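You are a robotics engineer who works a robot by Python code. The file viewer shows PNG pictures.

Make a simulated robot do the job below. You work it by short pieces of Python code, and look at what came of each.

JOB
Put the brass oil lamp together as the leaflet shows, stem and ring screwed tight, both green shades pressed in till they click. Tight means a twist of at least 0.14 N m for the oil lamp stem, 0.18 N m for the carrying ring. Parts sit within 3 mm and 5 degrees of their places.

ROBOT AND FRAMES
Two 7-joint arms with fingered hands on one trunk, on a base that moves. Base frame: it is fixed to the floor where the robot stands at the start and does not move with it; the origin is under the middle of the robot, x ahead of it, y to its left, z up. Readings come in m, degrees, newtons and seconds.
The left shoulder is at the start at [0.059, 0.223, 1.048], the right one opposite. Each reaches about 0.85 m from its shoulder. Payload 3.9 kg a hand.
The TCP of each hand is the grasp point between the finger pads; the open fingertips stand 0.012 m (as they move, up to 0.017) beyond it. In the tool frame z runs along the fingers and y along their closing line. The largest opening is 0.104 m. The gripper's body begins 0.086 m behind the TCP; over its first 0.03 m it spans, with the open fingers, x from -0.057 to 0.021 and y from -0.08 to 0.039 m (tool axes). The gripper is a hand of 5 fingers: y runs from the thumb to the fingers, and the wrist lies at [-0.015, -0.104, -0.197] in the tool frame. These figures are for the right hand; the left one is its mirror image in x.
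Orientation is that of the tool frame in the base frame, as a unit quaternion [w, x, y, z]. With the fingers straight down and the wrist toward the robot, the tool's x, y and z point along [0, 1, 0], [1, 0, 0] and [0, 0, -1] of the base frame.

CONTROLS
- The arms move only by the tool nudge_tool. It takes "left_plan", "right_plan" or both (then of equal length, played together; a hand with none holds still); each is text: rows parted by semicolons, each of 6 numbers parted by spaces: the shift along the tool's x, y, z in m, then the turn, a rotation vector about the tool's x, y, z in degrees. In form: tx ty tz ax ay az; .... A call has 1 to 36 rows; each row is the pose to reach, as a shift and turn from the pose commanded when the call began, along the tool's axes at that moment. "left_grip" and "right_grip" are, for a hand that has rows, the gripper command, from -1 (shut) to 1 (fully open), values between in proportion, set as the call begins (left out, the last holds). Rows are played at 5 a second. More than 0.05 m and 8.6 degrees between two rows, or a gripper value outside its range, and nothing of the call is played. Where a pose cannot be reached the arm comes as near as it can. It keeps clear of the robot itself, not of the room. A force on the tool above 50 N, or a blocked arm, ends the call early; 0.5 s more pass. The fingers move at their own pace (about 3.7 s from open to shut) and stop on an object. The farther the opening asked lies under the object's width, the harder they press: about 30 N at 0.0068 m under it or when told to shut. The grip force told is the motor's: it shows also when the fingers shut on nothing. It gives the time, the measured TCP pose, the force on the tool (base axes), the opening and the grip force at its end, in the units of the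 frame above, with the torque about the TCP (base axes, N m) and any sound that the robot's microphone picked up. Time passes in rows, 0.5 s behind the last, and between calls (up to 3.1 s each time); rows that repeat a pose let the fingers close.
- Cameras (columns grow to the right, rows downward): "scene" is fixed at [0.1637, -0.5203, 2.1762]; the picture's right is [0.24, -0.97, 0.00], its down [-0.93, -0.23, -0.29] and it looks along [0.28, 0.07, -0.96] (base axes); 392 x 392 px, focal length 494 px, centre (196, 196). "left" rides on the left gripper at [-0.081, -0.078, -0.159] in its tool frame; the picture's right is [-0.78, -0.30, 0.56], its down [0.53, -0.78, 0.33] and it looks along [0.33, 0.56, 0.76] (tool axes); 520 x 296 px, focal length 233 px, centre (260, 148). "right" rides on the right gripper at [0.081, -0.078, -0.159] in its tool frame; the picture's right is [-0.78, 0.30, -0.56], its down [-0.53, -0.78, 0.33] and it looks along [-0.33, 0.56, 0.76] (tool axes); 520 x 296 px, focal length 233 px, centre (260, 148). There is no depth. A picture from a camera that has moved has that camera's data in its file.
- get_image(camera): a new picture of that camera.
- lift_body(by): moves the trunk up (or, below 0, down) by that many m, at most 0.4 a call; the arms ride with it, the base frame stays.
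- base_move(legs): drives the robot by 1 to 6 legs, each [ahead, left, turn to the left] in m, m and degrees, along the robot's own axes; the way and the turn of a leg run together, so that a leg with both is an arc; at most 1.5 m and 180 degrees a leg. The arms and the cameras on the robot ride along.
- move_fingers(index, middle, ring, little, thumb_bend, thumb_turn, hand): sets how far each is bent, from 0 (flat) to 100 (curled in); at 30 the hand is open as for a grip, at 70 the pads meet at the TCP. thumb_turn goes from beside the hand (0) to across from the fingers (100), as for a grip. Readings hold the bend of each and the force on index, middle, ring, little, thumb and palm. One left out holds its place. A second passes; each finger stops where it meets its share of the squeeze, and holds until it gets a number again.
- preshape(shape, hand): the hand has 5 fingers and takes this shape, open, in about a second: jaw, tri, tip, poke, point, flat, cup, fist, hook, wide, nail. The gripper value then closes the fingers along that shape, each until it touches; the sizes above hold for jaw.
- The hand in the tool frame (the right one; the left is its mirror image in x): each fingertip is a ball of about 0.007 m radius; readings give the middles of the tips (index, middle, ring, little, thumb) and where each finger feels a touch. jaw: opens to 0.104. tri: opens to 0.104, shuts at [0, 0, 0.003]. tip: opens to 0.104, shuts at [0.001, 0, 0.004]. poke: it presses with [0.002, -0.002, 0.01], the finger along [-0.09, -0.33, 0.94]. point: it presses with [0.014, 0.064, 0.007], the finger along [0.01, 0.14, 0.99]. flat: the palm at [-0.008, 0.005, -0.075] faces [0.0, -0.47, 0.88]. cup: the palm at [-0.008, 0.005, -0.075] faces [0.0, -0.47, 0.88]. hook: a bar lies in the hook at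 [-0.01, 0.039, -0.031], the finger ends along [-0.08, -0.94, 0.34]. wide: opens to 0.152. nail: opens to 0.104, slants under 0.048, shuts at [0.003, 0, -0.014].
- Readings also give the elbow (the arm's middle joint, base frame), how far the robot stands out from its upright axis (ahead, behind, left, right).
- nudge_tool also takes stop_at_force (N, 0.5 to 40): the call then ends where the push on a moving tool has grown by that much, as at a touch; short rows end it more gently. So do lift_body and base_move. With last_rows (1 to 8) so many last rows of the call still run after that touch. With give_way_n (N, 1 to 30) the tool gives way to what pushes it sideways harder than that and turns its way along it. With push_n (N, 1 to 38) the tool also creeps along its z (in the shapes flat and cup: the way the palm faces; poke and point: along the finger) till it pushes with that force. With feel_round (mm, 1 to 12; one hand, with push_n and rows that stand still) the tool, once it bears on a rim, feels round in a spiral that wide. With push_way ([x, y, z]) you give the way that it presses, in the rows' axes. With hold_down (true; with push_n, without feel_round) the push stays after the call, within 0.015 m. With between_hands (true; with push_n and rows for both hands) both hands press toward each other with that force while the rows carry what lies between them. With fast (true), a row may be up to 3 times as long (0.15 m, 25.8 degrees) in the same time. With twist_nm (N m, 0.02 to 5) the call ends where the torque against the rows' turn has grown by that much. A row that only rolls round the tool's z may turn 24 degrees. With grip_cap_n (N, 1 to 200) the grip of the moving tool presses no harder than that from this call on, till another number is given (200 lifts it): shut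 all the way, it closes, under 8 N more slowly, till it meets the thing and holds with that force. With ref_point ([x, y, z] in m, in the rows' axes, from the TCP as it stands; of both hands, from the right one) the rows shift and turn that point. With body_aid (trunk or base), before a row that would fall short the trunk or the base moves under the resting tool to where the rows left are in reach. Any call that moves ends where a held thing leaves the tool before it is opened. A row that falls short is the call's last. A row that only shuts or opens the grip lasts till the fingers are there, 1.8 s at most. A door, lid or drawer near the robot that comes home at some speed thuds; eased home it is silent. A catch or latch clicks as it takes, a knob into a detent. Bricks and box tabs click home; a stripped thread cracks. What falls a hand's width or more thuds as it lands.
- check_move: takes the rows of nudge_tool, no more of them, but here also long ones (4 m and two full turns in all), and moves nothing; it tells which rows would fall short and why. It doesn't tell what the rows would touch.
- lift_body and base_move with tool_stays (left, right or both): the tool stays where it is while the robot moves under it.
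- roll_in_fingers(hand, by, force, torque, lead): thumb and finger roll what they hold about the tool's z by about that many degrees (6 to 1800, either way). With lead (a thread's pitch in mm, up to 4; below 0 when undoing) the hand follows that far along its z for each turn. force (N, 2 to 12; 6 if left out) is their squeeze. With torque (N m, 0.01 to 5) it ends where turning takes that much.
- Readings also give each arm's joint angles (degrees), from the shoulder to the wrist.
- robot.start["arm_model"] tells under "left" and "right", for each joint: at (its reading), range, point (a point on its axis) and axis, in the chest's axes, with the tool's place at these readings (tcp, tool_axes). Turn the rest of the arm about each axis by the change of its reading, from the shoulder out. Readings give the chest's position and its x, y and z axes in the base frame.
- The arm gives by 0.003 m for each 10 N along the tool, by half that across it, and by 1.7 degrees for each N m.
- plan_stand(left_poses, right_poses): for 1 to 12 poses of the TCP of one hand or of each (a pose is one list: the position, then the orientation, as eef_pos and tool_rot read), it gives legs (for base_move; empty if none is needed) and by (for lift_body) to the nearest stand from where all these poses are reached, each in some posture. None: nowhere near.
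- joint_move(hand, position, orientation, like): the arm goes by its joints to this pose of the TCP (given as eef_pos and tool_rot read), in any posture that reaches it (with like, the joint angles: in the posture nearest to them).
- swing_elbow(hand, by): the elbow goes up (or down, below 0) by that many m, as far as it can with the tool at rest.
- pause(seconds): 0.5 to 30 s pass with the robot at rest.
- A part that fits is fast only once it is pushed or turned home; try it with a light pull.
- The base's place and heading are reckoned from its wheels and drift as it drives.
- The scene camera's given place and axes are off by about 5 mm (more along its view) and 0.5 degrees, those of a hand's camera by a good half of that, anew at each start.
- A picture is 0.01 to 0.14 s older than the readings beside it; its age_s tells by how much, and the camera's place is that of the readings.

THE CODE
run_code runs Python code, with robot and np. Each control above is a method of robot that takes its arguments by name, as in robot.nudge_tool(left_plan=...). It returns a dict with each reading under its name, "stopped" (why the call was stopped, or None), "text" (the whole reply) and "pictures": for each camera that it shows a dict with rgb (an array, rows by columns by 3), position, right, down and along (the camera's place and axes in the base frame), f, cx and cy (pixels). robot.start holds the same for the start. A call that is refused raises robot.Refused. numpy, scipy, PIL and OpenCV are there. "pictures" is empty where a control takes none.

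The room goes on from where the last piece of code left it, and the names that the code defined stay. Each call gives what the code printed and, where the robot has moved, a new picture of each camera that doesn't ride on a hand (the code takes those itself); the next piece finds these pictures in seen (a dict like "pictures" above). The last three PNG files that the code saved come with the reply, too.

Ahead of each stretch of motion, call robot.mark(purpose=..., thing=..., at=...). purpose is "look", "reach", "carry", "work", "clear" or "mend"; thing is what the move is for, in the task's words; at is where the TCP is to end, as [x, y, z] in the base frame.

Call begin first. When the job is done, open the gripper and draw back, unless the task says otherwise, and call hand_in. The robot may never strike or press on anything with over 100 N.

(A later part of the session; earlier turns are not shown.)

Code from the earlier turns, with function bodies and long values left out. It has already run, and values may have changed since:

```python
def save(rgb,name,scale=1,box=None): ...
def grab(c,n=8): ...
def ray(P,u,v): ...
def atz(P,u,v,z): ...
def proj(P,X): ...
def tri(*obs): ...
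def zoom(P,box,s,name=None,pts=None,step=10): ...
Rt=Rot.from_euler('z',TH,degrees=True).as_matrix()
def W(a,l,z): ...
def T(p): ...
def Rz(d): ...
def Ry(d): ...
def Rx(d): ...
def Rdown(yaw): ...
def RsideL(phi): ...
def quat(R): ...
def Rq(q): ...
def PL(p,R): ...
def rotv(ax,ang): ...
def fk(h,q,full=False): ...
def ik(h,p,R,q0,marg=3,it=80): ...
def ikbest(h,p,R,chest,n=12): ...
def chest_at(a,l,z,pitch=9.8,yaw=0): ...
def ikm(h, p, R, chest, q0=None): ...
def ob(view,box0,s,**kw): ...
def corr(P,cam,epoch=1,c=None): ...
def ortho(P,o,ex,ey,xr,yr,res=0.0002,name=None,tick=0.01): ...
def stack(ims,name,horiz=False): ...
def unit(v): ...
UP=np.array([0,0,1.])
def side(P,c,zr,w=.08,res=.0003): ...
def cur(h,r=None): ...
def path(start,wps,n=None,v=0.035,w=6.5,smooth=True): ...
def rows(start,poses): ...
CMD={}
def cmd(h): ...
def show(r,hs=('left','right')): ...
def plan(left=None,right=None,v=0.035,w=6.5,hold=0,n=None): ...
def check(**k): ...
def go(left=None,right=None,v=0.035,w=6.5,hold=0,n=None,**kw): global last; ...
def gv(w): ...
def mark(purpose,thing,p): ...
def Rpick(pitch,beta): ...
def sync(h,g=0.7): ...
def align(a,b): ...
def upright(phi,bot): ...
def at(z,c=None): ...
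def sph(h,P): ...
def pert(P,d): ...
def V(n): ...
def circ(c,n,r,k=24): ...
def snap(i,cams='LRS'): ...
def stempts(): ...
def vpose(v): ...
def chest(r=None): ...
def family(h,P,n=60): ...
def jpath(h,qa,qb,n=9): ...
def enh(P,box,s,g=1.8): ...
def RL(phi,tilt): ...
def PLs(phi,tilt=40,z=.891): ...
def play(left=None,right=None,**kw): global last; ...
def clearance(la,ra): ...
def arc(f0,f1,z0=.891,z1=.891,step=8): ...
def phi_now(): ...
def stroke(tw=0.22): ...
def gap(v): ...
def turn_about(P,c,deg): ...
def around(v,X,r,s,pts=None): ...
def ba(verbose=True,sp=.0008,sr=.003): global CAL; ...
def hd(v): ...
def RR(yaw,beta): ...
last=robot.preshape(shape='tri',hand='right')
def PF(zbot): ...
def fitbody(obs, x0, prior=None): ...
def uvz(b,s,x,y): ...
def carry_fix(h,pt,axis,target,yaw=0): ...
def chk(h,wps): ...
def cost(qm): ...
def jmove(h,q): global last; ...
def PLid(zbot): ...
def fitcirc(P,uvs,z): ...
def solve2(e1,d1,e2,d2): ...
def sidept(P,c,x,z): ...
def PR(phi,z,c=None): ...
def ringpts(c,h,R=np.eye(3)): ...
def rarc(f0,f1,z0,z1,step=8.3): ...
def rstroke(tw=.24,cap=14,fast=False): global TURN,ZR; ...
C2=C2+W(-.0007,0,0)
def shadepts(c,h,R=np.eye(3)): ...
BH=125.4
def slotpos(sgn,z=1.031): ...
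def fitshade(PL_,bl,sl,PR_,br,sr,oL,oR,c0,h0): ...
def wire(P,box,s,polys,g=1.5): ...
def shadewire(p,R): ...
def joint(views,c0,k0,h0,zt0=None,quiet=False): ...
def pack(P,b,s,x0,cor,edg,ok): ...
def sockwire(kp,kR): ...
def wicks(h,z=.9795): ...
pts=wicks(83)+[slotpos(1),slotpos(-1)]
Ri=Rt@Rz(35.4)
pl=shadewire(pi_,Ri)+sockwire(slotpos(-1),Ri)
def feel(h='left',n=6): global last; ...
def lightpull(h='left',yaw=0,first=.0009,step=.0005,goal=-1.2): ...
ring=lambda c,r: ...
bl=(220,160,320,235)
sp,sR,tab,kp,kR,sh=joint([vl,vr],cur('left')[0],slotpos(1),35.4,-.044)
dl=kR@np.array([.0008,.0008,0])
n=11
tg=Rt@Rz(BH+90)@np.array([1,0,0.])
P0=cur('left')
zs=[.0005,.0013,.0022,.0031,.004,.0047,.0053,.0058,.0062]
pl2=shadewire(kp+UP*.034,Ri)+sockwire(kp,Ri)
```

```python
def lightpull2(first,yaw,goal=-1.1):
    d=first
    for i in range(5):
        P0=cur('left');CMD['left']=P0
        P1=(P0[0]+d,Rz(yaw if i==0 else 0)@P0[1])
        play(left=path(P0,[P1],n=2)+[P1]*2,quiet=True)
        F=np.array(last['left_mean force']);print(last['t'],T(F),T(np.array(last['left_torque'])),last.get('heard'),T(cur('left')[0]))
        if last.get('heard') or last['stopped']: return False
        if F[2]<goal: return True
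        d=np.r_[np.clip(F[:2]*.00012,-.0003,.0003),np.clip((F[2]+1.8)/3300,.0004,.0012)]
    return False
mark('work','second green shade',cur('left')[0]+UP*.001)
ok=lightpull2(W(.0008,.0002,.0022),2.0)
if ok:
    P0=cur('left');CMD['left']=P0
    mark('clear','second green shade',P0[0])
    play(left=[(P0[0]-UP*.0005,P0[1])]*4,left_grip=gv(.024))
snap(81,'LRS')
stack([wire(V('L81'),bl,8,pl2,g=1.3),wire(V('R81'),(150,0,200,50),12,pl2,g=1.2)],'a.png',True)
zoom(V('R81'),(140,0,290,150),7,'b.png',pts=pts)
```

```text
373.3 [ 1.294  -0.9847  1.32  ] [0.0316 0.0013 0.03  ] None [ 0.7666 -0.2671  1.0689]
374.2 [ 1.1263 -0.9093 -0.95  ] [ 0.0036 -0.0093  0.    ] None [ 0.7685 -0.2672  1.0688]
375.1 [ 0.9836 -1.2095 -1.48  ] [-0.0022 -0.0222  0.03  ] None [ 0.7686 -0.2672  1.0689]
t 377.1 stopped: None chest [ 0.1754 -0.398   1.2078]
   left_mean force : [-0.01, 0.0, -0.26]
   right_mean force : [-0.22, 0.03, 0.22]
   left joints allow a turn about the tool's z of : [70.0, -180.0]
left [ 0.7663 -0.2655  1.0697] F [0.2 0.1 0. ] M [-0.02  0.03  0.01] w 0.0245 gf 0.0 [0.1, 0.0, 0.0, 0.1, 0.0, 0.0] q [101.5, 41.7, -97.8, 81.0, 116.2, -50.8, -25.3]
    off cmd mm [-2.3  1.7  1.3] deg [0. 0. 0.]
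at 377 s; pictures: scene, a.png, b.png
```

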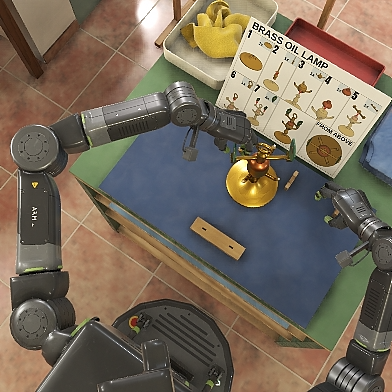

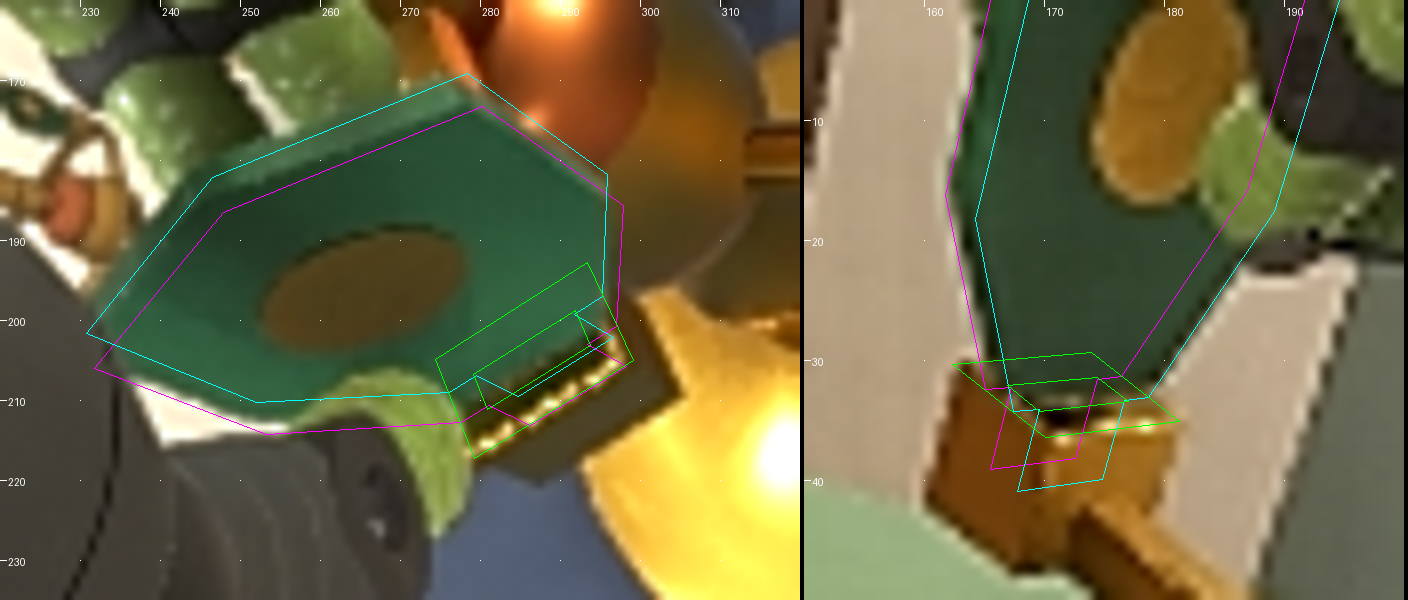

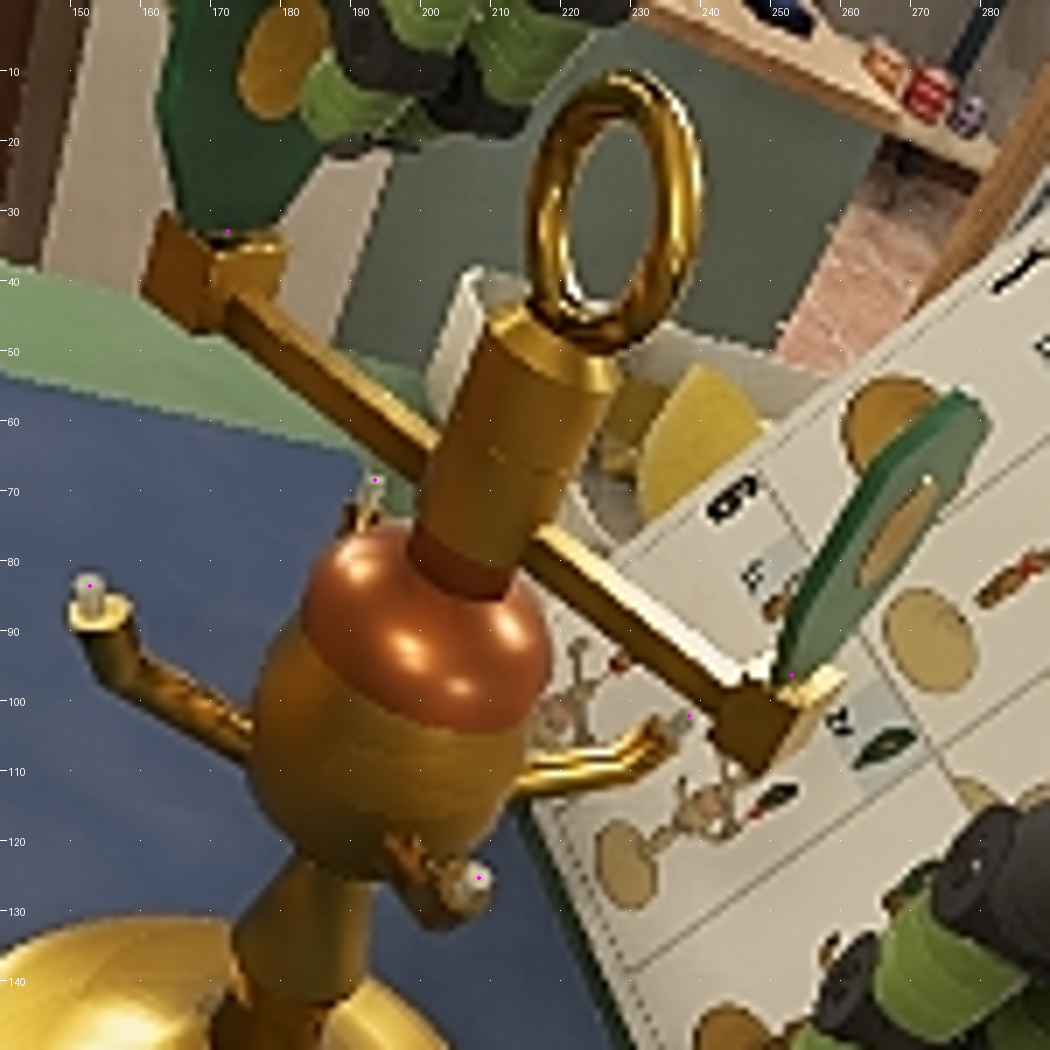

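```python
P0=cur('left');CMD['left']=P0;Q0=cur('right');CMD['right']=Q0
L1=(P0[0]+UP*.055,P0[1]);L2=(W(.68,-.19,1.15),P0[1]);Q1=(W(.725,-.565,1.09),Q0[1])
c1=chk('left',path(P0,[L1,L2]));c2=chk('right',path(Q0,[Q1]));print(c1,c2)
if c1.startswith('every') and c2.startswith('every'):
    mark('clear','oil lamp',L2[0])
    go(left=[L1],v=.02)
    if not last['stopped']:
        go(left=[L2],right=[Q1],v=.018,left_grip=gv(.07),right_grip=gv(.07))
snap(82,'LRS')
zoom(V('L82'),(0,0,520,296),2,'a.png',step=50)
zoom(V('R82'),(110,10,330,220),5,'b.png',step=50)
zoom(V('S82'),(70,0,392,340),3,'c.png',step=50)
```

```text
every row is in reach every row is in reach
t 378.3 stopped: None chest [ 0.1744 -0.399   1.2098]
   left joints allow a turn about the tool's z of : [60.0, -180.0]
left [ 0.7673 -0.2655  1.1261] F [ 0.6 -0.4 -0.2] M [-0.02 -0.02  0.03] w 0.0245 gf 0.0 [0.0, 0.0, 0.0, 0.1, 0.0, 0.0] q [106.7, 40.6, -96.4, 78.4, 118.7, -56.6, -24.3]
    off cmd mm [ 1.  -0.1  1.4] deg [-0.1 -0.1  0. ]
t 380.4 stopped: None chest [ 0.1746 -0.398   1.2086]
   left joints allow a turn about the tool's z of : [130.0, -210.0]
   right joints allow a turn about the tool's z of : [200.0, -130.0]
left [ 0.683  -0.1894  1.1512] F [-0.1  0.5 -0.2] M [ 0.02 -0.02  0.02] w 0.0681 gf 0.2 [0.0, 0.1, 0.1, 0.1, 0.1, 0.1] q [112.3, 59.3, -95.4, 96.8, 118.9, -61.5, -21.9]
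    off cmd mm [3.  0.6 1.2] deg [-0.1 -0.1  0. ]
right [ 0.7261 -0.5649  1.0906] F [ 0.1 -0.1  0.3] M [ 0.01  0.01 -0.05] w 0.0685 gf 0.0 [0.0, 0.1, 0.0, 0.0, 0.0, 0.0] q [55.0, 36.6, -23.9, 92.1, 84.7, -79.5, -16.4]
    off cmd mm [1.1 0.1 0.6] deg [0. 0. 0.]
at 380 s; pictures: scene, a.png, b.png, c.png
```

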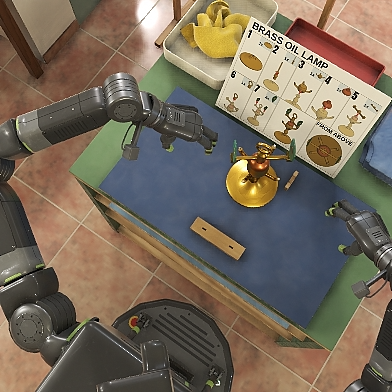

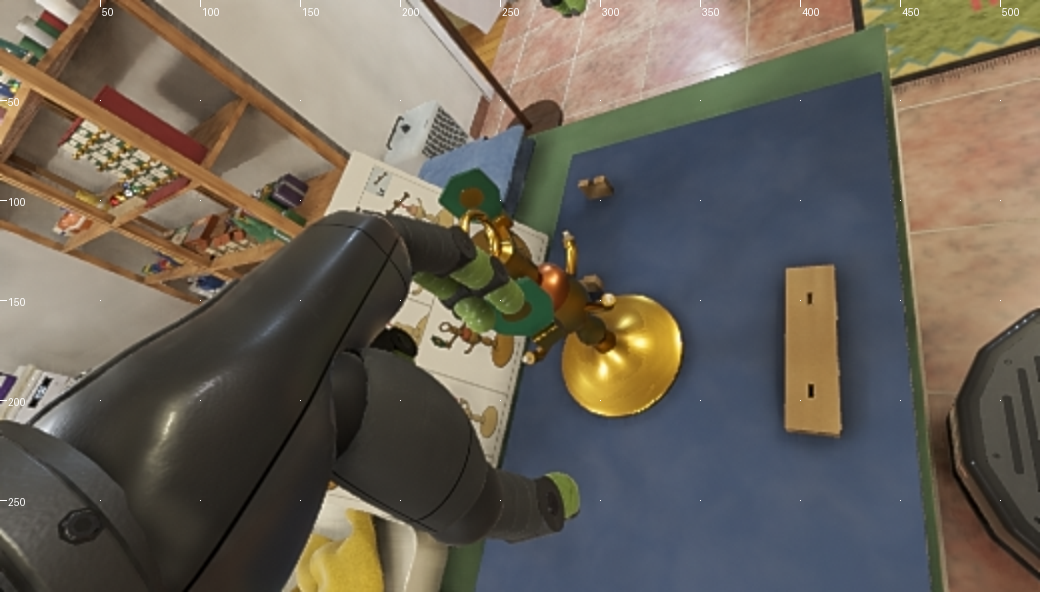

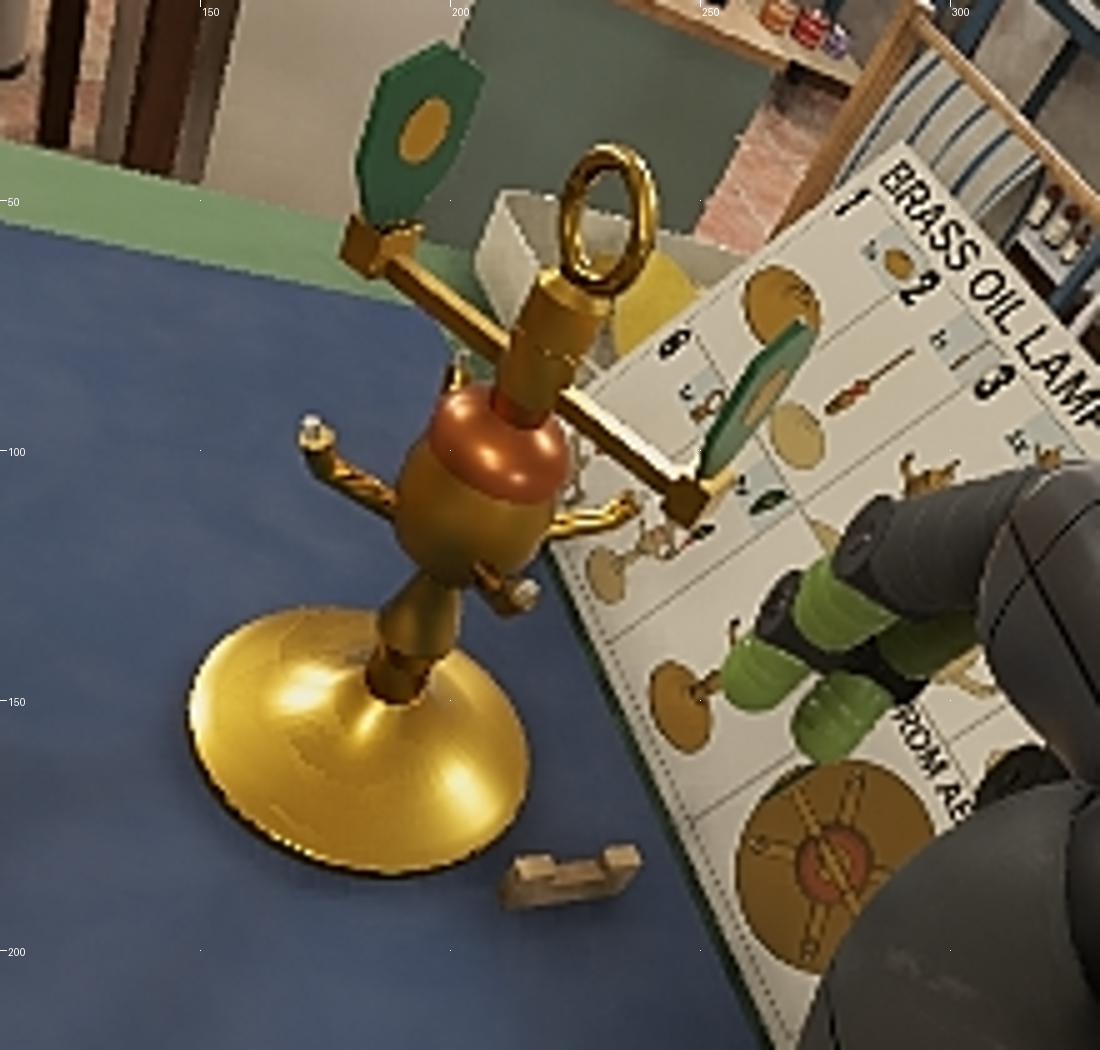

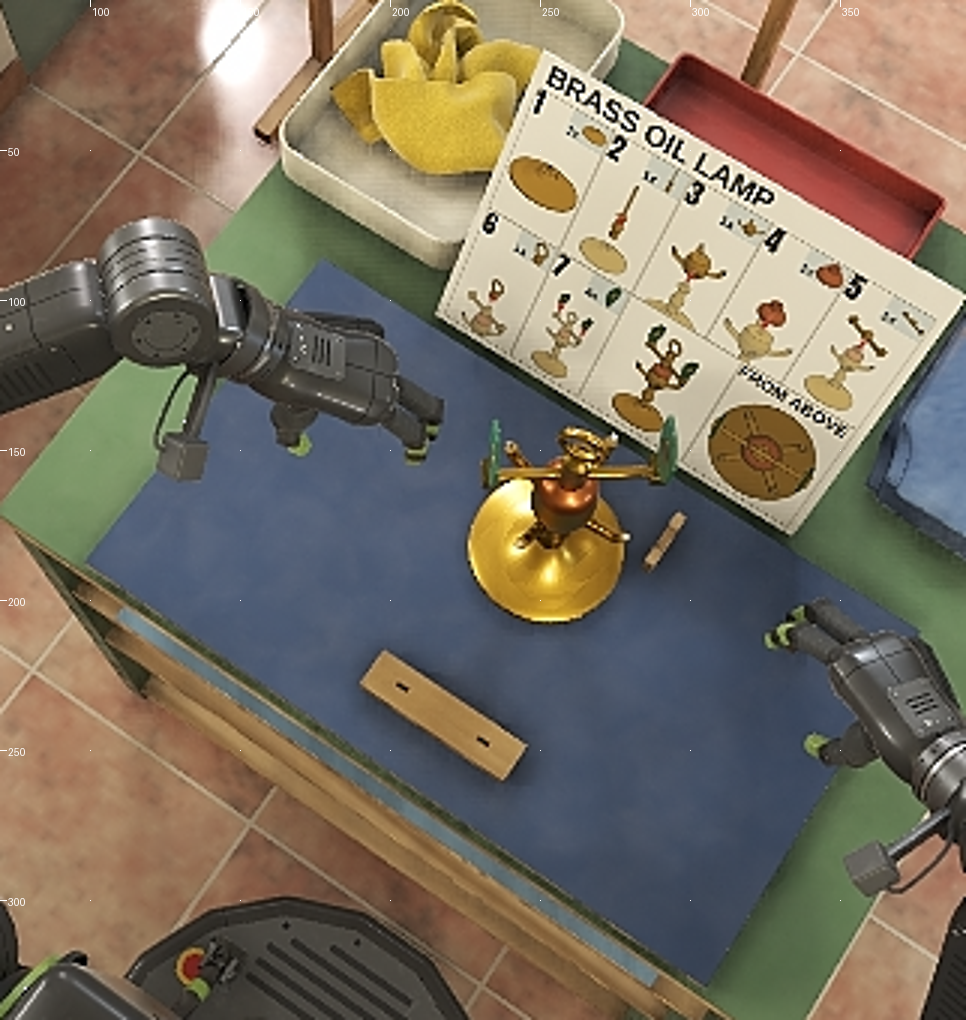

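```python
wire(V('R82'),(170,10,285,125),9,pl+pl2,g=1.2).save('a.png')
S0=robot.start['pictures']['scene']
stack([zoom(S0,(100,0,392,300),2,step=50),zoom(V('S82'),(100,0,392,300),2,step=50)],'b.png',True)
print(last.get('heard'))
```

```text
None
at 380 s; pictures: a.png, b.png
```

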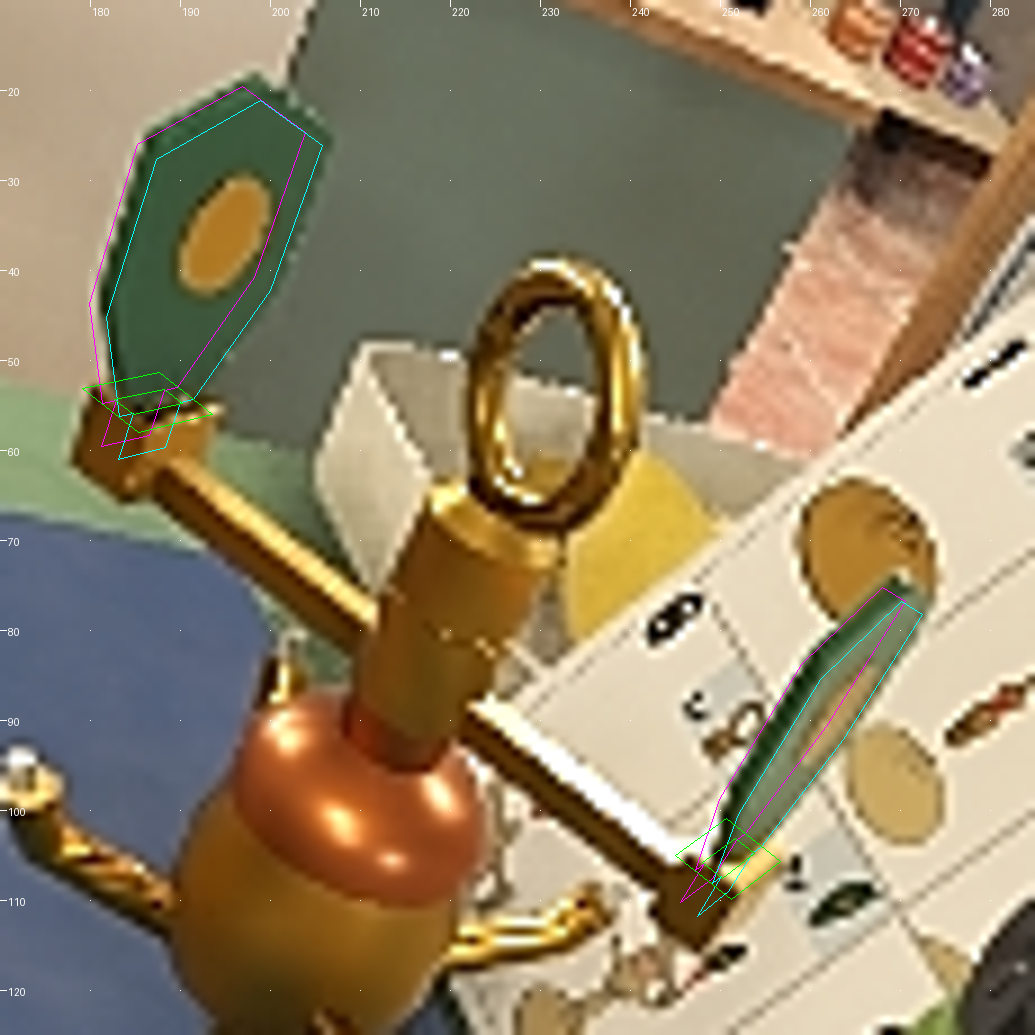

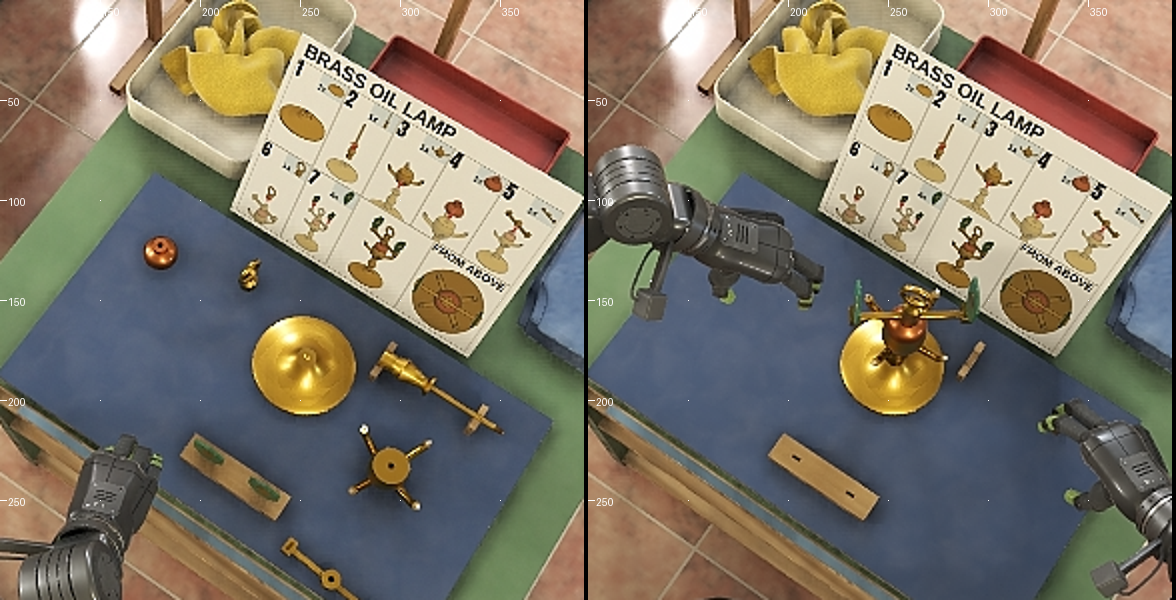

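Request:
hand_in()

```text
Handed in.
```

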